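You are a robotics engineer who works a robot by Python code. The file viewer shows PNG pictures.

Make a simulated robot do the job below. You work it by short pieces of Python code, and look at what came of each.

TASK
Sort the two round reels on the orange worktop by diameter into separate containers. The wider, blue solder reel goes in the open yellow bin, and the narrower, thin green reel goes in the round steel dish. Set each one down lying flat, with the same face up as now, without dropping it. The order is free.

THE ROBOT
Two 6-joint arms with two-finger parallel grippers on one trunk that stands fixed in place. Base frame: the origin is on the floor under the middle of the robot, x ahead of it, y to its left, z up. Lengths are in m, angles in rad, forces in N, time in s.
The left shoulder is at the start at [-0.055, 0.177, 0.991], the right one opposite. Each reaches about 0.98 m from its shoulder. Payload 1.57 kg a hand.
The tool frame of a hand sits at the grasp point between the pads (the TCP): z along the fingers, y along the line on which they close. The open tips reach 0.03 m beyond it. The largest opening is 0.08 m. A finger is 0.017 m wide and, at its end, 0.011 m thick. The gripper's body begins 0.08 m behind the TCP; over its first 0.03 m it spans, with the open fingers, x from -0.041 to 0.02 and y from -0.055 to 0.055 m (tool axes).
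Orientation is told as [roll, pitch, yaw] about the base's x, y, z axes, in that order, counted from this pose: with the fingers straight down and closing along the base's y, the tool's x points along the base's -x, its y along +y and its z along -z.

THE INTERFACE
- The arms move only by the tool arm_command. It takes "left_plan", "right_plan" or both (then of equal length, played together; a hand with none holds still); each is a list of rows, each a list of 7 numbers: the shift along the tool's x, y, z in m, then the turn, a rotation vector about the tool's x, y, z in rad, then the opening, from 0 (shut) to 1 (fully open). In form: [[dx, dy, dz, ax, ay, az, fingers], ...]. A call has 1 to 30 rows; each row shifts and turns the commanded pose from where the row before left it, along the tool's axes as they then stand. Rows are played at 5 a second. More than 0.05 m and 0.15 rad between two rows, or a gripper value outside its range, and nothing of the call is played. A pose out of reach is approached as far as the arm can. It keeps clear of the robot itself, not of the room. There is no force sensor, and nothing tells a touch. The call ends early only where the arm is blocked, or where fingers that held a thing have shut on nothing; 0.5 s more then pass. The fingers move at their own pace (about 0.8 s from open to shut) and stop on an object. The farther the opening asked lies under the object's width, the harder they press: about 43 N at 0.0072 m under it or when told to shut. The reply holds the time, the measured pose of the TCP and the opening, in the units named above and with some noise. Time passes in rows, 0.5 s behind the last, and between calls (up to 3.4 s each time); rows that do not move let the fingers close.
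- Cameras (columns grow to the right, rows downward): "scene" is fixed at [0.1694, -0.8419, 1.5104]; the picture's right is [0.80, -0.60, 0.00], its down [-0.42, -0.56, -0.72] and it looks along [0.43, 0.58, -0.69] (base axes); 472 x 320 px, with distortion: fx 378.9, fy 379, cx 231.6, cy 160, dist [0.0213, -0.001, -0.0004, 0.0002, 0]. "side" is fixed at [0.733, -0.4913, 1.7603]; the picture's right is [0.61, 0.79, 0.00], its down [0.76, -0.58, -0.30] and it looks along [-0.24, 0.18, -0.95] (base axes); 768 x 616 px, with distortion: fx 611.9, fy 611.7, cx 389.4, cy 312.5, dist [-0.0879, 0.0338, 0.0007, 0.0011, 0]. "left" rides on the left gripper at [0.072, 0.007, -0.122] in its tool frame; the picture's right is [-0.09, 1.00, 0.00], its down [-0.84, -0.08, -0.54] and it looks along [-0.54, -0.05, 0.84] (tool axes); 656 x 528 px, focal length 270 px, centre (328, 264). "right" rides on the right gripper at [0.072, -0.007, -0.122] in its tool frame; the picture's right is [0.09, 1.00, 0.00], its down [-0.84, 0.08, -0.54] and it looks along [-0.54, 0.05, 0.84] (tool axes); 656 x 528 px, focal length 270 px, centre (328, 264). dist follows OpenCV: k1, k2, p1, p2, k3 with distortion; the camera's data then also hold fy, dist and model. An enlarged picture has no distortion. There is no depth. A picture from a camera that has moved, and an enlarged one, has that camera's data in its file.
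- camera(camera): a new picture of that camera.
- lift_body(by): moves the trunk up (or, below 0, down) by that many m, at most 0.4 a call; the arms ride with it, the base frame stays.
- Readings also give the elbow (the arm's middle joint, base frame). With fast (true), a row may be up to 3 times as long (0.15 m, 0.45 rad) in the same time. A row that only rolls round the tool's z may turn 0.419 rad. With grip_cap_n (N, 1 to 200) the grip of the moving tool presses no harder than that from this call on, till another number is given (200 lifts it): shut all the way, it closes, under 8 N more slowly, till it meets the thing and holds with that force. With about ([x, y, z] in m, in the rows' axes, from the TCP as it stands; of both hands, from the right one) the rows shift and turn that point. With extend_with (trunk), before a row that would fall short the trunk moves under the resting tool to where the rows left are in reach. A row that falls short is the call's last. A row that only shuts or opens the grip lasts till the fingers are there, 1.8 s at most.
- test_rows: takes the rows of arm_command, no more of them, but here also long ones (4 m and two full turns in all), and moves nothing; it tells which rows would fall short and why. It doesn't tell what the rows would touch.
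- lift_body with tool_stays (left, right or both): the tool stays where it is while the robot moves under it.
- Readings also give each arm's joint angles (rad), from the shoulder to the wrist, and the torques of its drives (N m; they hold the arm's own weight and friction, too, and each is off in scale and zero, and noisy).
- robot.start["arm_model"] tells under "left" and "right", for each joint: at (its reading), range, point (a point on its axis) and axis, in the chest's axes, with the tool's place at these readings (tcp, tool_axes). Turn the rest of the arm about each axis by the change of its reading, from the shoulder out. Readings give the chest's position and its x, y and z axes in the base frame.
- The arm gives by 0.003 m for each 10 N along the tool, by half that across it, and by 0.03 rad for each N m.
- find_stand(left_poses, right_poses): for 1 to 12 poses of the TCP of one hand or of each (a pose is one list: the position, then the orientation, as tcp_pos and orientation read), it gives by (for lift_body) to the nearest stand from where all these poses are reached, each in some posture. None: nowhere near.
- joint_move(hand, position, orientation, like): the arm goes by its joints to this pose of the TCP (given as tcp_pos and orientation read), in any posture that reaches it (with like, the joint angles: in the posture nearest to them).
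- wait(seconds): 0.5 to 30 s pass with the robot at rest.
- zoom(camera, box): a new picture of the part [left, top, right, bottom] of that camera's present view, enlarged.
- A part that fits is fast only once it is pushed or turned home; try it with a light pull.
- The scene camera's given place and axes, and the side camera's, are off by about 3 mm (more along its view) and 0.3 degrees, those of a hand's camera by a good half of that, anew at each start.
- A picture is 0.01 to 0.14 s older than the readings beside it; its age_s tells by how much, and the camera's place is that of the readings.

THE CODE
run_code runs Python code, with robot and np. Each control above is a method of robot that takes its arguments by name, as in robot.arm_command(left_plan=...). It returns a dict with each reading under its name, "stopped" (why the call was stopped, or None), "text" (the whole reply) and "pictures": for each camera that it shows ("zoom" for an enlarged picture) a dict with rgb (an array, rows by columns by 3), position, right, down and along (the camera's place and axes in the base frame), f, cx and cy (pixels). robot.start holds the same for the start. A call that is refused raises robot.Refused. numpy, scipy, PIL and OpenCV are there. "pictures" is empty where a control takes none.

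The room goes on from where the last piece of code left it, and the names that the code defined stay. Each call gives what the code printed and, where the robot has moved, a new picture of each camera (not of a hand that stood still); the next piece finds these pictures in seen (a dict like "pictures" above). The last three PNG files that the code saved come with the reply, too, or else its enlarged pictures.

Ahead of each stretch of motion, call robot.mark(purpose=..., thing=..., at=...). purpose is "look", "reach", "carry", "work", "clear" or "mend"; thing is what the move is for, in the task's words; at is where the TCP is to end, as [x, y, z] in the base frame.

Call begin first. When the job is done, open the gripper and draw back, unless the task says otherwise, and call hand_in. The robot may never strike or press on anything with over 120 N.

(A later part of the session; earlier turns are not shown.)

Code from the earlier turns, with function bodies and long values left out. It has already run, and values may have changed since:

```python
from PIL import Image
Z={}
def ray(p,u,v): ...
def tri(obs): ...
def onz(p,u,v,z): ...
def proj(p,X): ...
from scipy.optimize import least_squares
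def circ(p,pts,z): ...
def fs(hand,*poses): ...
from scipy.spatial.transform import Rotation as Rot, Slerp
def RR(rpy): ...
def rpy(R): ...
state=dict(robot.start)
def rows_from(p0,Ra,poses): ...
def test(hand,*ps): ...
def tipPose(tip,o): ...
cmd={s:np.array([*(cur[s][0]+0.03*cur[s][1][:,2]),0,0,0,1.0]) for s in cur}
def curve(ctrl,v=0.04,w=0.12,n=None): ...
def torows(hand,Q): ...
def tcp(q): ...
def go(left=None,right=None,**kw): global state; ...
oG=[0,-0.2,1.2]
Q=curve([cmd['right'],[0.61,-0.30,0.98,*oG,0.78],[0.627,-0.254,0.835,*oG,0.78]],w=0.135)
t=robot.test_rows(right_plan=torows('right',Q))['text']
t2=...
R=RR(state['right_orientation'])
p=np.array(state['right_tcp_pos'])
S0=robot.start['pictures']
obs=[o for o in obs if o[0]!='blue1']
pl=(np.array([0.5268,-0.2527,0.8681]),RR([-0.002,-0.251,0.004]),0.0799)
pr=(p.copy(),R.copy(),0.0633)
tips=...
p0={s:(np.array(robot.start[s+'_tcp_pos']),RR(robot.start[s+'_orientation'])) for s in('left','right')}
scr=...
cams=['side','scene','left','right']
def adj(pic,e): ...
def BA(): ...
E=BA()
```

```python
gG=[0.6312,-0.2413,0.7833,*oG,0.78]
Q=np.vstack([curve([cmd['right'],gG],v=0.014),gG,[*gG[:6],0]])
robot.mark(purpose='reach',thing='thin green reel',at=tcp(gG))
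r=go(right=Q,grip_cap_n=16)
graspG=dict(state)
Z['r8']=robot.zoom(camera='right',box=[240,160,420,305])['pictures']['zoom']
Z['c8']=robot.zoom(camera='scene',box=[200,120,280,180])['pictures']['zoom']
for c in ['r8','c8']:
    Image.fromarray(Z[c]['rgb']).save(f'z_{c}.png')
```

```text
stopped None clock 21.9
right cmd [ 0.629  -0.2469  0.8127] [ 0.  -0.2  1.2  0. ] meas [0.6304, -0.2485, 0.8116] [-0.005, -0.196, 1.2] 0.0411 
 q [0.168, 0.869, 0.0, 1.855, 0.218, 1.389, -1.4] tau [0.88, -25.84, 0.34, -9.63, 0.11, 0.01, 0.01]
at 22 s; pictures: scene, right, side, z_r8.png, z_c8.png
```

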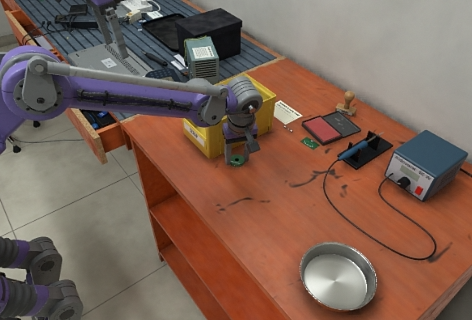

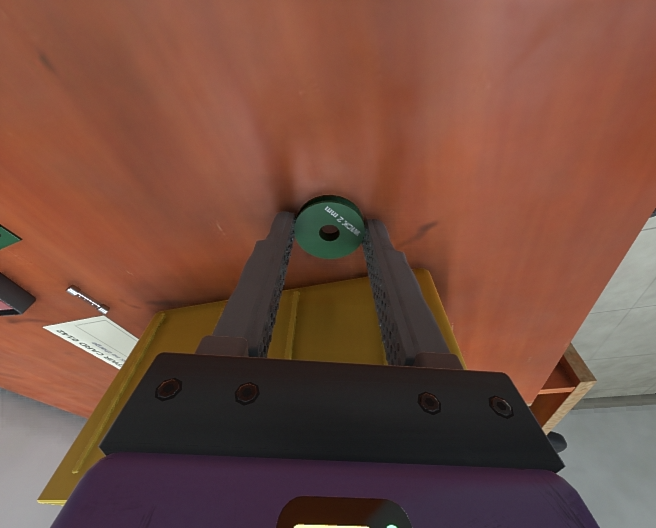

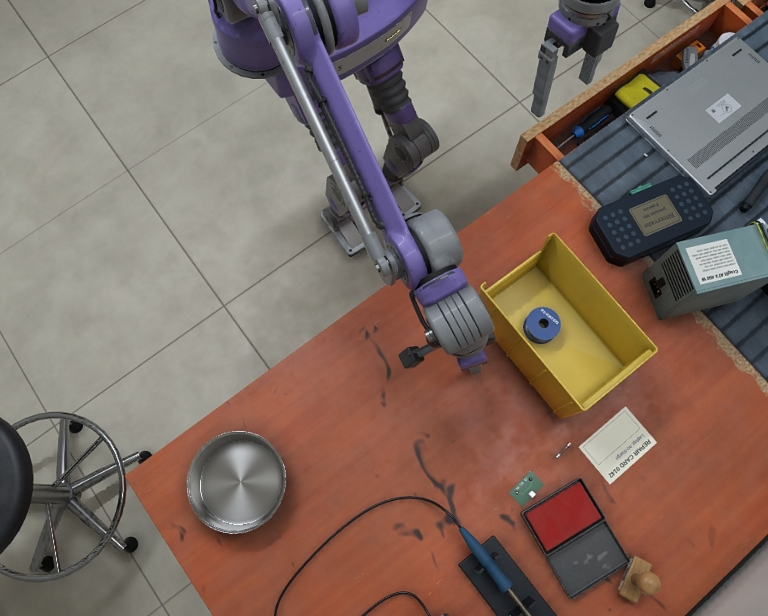

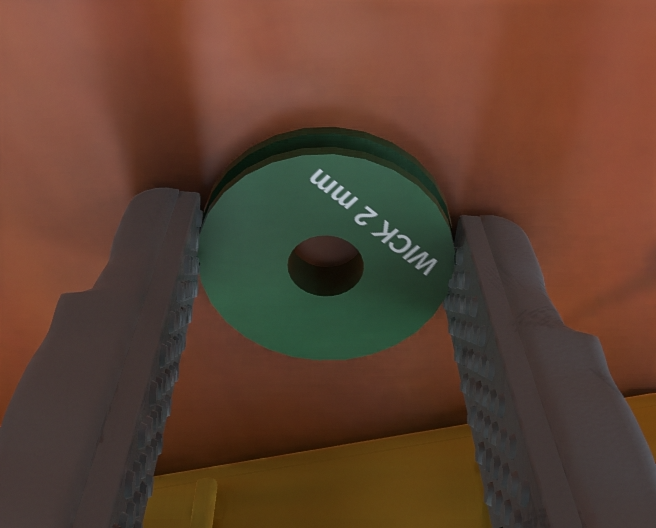

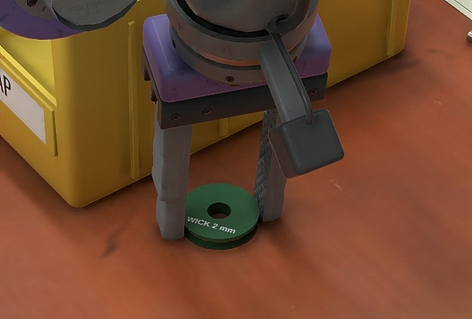

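```python
oD=[0,-0.2,-0.35]
Q=curve([cmd['right'],[0.625,-0.26,0.88,*oG,0],[0.585,-0.45,0.89,0,-0.2,0.4,0],[0.560,-0.645,0.885,*oD,0],[0.563,-0.647,0.825,*oD,0]],w=0.135)
print(Q)
Qall=np.vstack([Q,[0.563,-0.647,0.796,*oD,0]])
t=robot.test_rows(right_plan=torows('right',Qall))['text'];print(t)
if t.startswith('every'):
    robot.mark(purpose='carry',thing='thin green reel',at=tcp(Q[-1]))
    r=go(right=Q)
    Z['r9']=robot.zoom(camera='right',box=[240,160,420,305])['pictures']['zoom']
    Z['s9']=robot.zoom(camera='side',box=[165,420,310,545])['pictures']['zoom']
    Z['c9']=robot.zoom(camera='scene',box=[285,235,395,318])['pictures']['zoom']
    for c in ['r9','s9','c9']:
        Image.fromarray(Z[c]['rgb']).save(f'z_{c}.png')
```

```text
[[ 0.631  -0.2419  0.7862  0.     -0.2     1.1999  0.    ]
 [ 0.6304 -0.2439  0.7948  0.     -0.2     1.1985  0.    ]
 [ 0.6288 -0.2495  0.8126  0.     -0.2     1.1892  0.    ]
 [ 0.6254 -0.2628  0.8383  0.     -0.2     1.154   0.    ]
 [ 0.6195 -0.2879  0.8641  0.     -0.2     1.0681  0.    ]
 [ 0.6122 -0.3212  0.8797  0.     -0.2     0.9393  0.    ]
 [ 0.6054 -0.3533  0.8849  0.     -0.2     0.8074  0.    ]
 [ 0.5989 -0.3848  0.8864  0.     -0.2     0.6754  0.    ]
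 [ 0.5928 -0.4168  0.8875  0.     -0.2     0.5434  0.    ]
 [ 0.5871 -0.4493  0.8881  0.     -0.2     0.4114  0.    ]
 [ 0.5817 -0.4824  0.8883  0.     -0.2     0.2794  0.    ]
 [ 0.5768 -0.5159  0.8881  0.     -0.2     0.1474  0.    ]
 [ 0.5722 -0.55    0.8874  0.     -0.2     0.0154  0.    ]
 [ 0.5679 -0.5844  0.8839  0.     -0.2    -0.1164  0.    ]
 [ 0.5643 -0.6169  0.8731  0.     -0.2    -0.2403  0.    ]
 [ 0.5625 -0.6385  0.8539  0.     -0.2    -0.321   0.    ]
 [ 0.5625 -0.6456  0.8367  0.     -0.2    -0.3461  0.    ]
 [ 0.5629 -0.6468  0.8279  0.     -0.2    -0.3498  0.    ]
 [ 0.563  -0.647   0.825   0.     -0.2    -0.35    0.    ]]
every row is in reach
stopped None clock 26.2
right cmd [ 0.5574 -0.645   0.8544] [ 0.   -0.2  -0.35  0.  ] meas [0.5592, -0.6463, 0.8542] [-0.003, -0.2, -0.349] 0.0411 
 q [0.686, 1.066, 0.0, 1.59, 0.157, 1.271, -0.353] tau [2.56, -28.5, 0.24, -10.31, -0.09, -0.23, 0.04]
at 26 s; pictures: scene, right, side, z_r9.png, z_s9.png, z_c9.png
```

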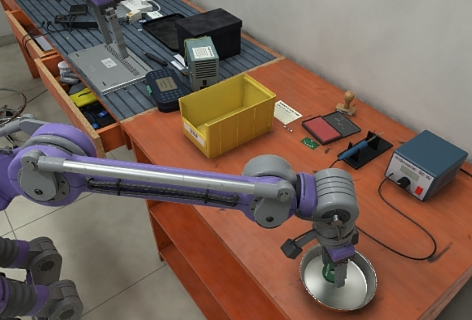

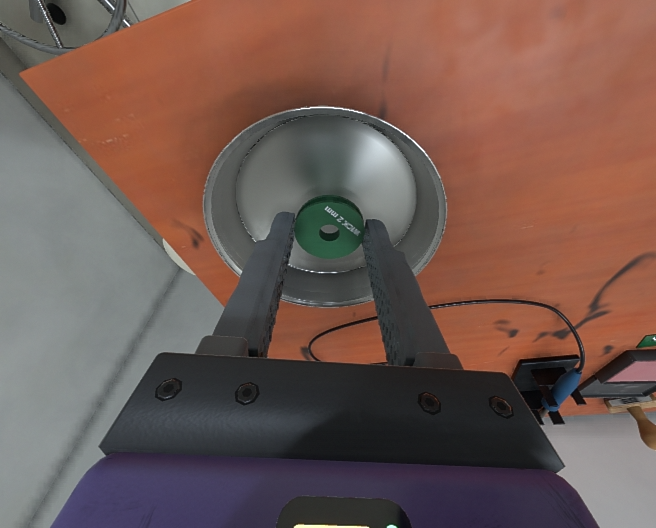

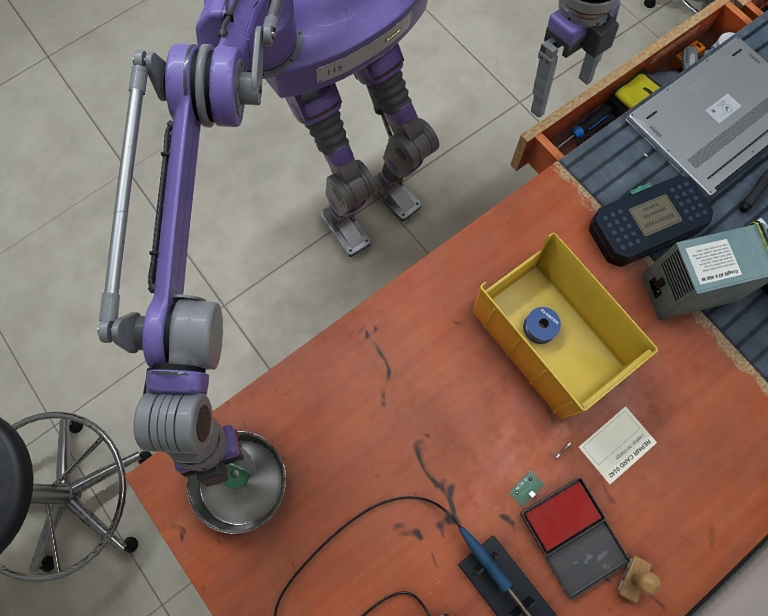

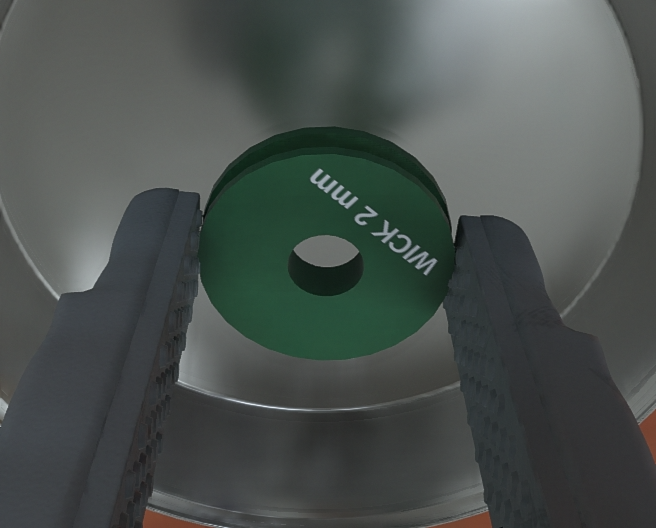

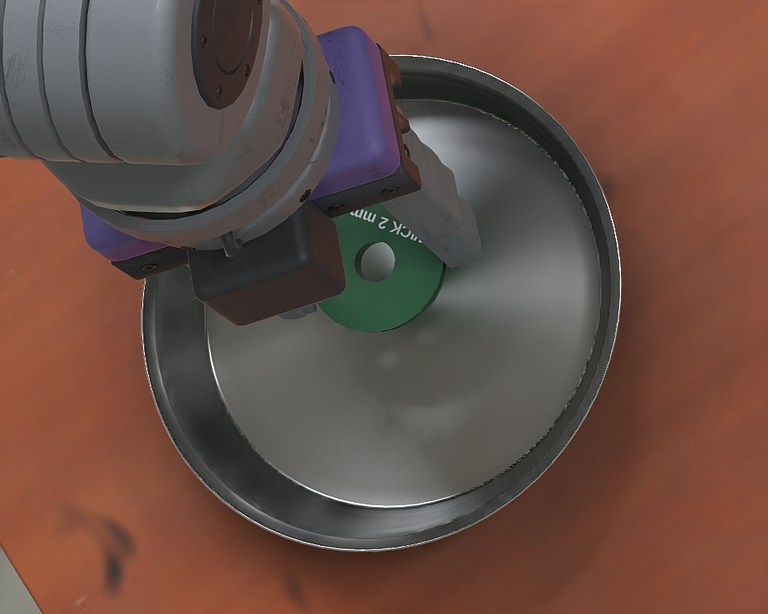

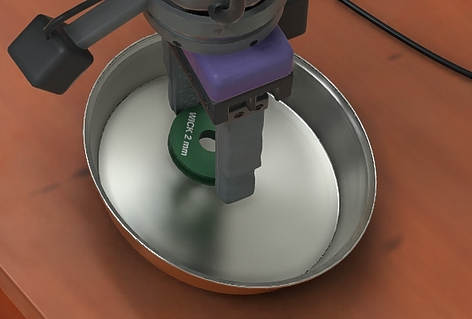

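```python
Rr=adj(seen['right'],E['right'])
for z in(0.788,0.791,0.794,0.797):
    print(z,circ(Rr,[(325,114.5),(416.5,197),(328,273),(235.5,192)],z),circ(adj(Z['sided'],E['side']),[(418,100),(600,290),(390,507),(208,315)],z)[0],circ(adj(Z['scened'],E['scene']),[(195,73),(339,203),(98.5,158),(307,273)],z)[0])
print('reel top now',tri([(adj(Z['r9'],E['right']),326,266),(adj(Z['s9'],E['side']),375,261.5)]),'expected',0.788+0.8542-0.8116)
```

```text
0.788 (array([ 0.5767, -0.6543,  0.0651]), np.float64(0.00014658742901819954)) [ 0.5727 -0.6553  0.0634] [ 0.5767 -0.6533  0.0637]
0.791 (array([ 0.5748, -0.6537,  0.064 ]), np.float64(0.00014397751753118804)) [ 0.5732 -0.6548  0.0632] [ 0.575  -0.654   0.0635]
0.794 (array([ 0.5729, -0.6531,  0.0628]), np.float64(0.00014136760586168362)) [ 0.5737 -0.6543  0.063 ] [ 0.5733 -0.6548  0.0632]
0.797 (array([ 0.571 , -0.6524,  0.0616]), np.float64(0.0001387576942576893)) [ 0.5742 -0.6538  0.0628] [ 0.5716 -0.6556  0.0629]
reel top now (array([ 0.5647, -0.6482,  0.8302]), [0.0009, 0.0009]) expected 0.8305999999999999
at 26 s; pictures: none, as the robot has not moved
```

```python
pG=[0.564,-0.647,0.7950,0,-0.197,-0.35,0]
Q=curve([cmd['right'],pG],v=0.009)
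robot.mark(purpose='carry',thing='thin green reel',at=tcp(pG))
r=go(right=Q)
Z['r10']=robot.zoom(camera='right',box=[240,160,420,305])['pictures']['zoom']
Z['c10']=robot.zoom(camera='scene',box=[285,235,395,318])['pictures']['zoom']
for c in ['r10','c10']:
    Image.fromarray(Z[c]['rgb']).save(f'z_{c}.png')
```

```text
stopped None clock 27.4
right cmd [ 0.5585 -0.645   0.8244] [ 0.    -0.197 -0.35   0.   ] meas [0.5585, -0.6459, 0.8265] [-0.005, -0.202, -0.349] 0.0411 
 q [0.681, 1.087, 0.0, 1.658, 0.155, 1.267, -0.347] tau [2.4, -26.42, 0.25, -9.3, 0.03, 0.37, 0.01]
at 27 s; pictures: scene, right, side, z_r10.png, z_c10.png
```

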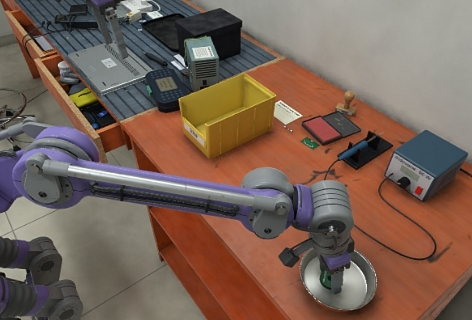

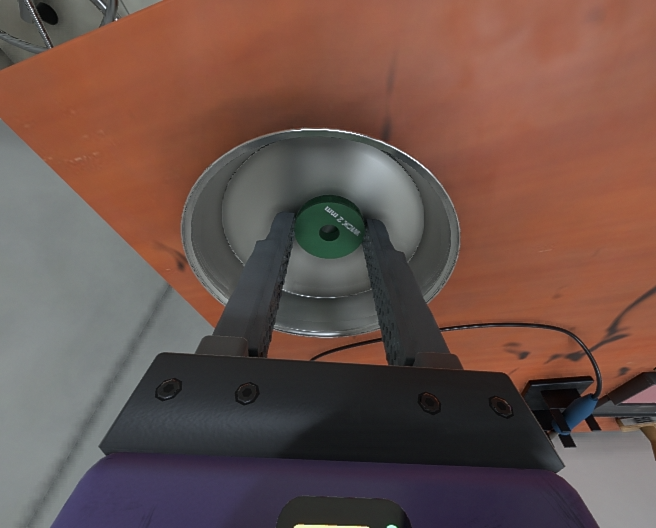

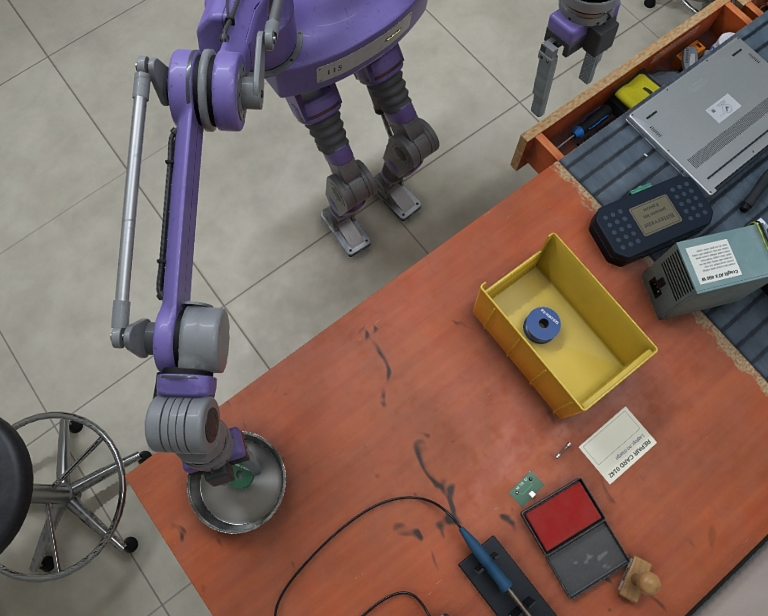

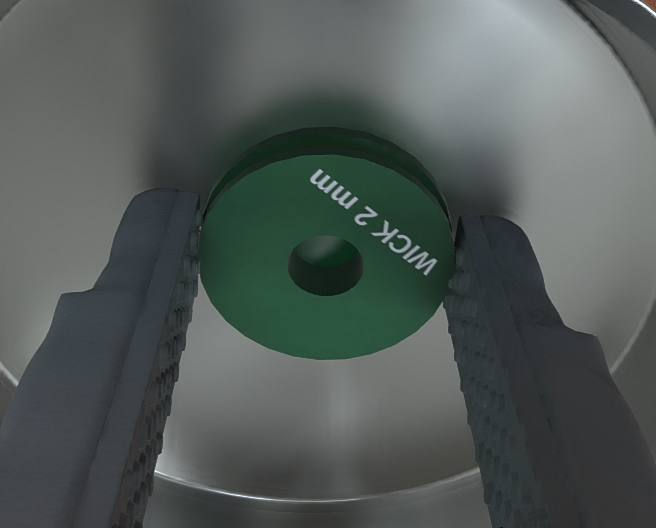

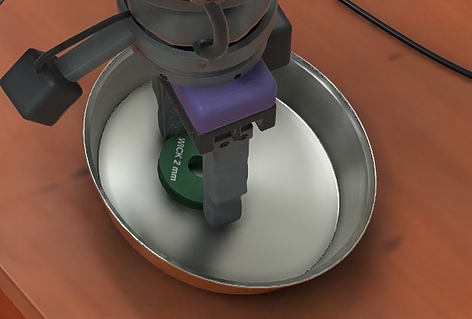

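```python
a=np.array(pG);a[2]+=0.0024;a[0]-=0.0008;a[6]=0.74
Q=np.vstack([a,a,a,curve([a,[0.555,-0.644,0.92,*oD,0.76],[0.44,-0.53,1.0,0,-0.15,-0.3,1]])])
t=robot.test_rows(right_plan=torows('right',Q))['text'];print(t)
if t.startswith('every'):
    robot.mark(purpose='clear',thing='thin green reel',at=tcp(Q[-1]))
    r=go(right=Q)
    Z['s11']=robot.zoom(camera='side',box=[165,420,310,545])['pictures']['zoom']
    Z['c11']=robot.zoom(camera='scene',box=[285,235,395,318])['pictures']['zoom']
    Z['s12']=robot.zoom(camera='side',box=[450,220,690,430])['pictures']['zoom']
    for c in ['s11','c11','s12']:
        Image.fromarray(Z[c]['rgb']).save(f'z_{c}.png')
```

```text
every row is in reach
stopped None clock 30.4
right cmd [ 0.4357 -0.5287  1.0297] [ 0.   -0.15 -0.3   1.  ] meas [0.4358, -0.5286, 1.0295] [0.0, -0.153, -0.301] 0.0798 
 q [0.688, 0.365, 0.0, 1.574, 0.152, 1.318, -0.403] tau [2.35, -18.49, 0.3, -10.67, 0.04, 0.01, -0.02]
at 30 s; pictures: scene, right, side, z_s11.png, z_c11.png, z_s12.png
```

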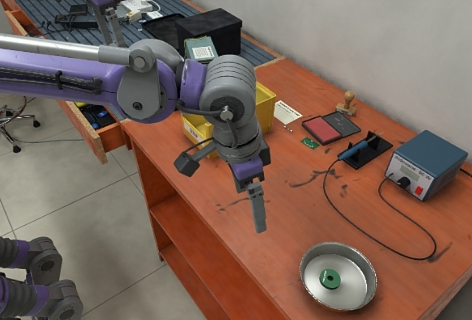

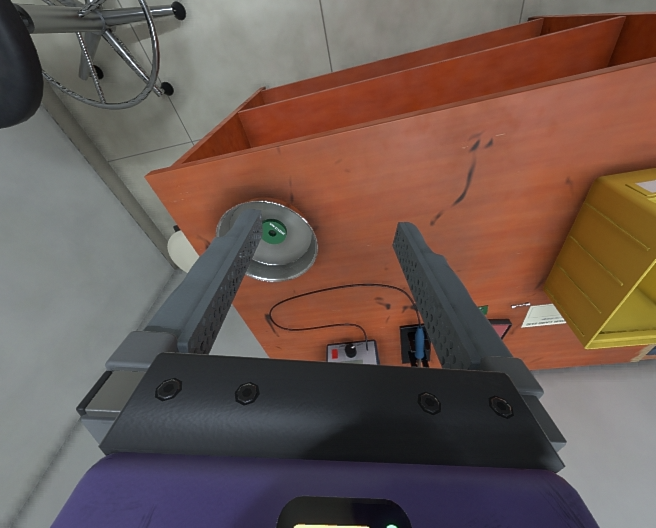

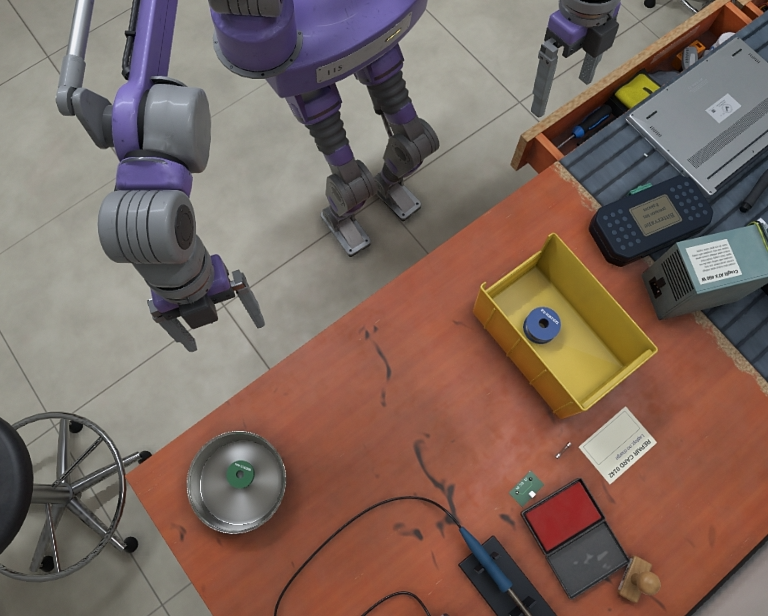

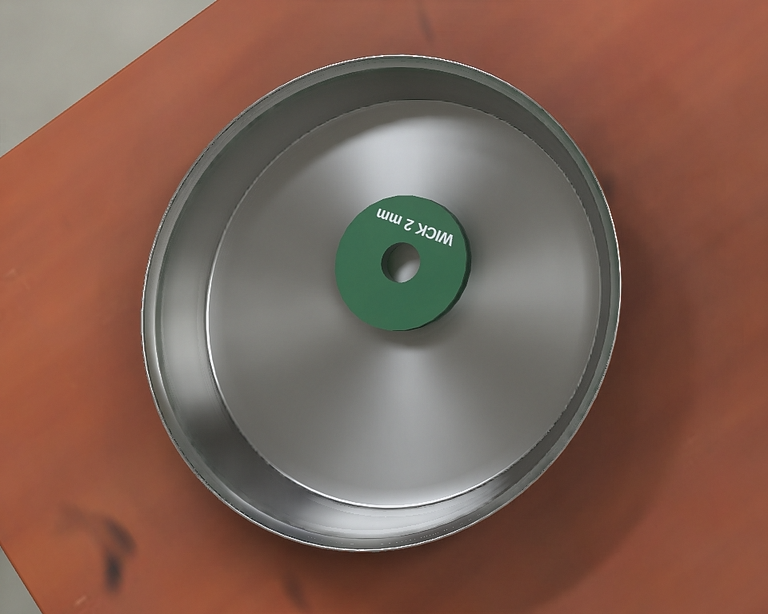

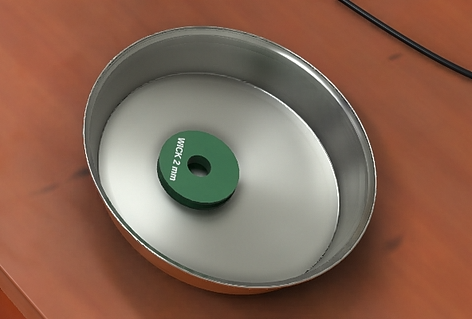

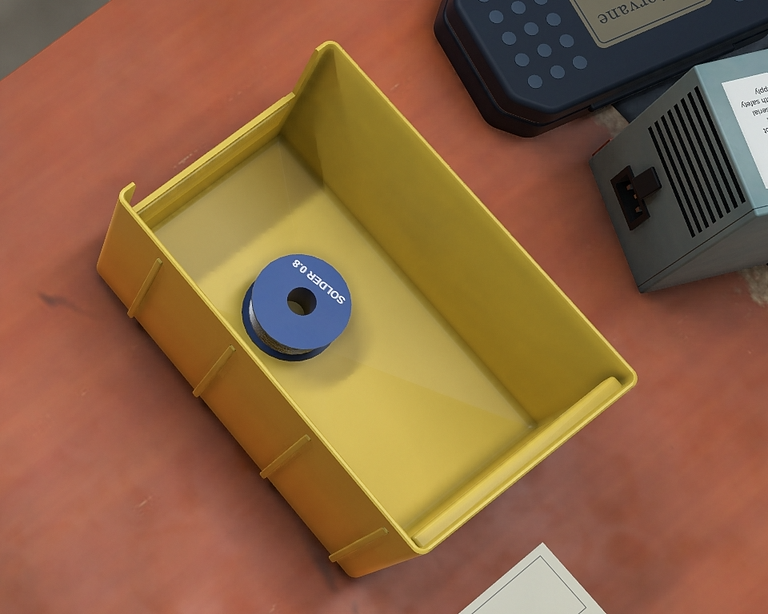

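Request:
hand_in()

```text
Handed in.
```

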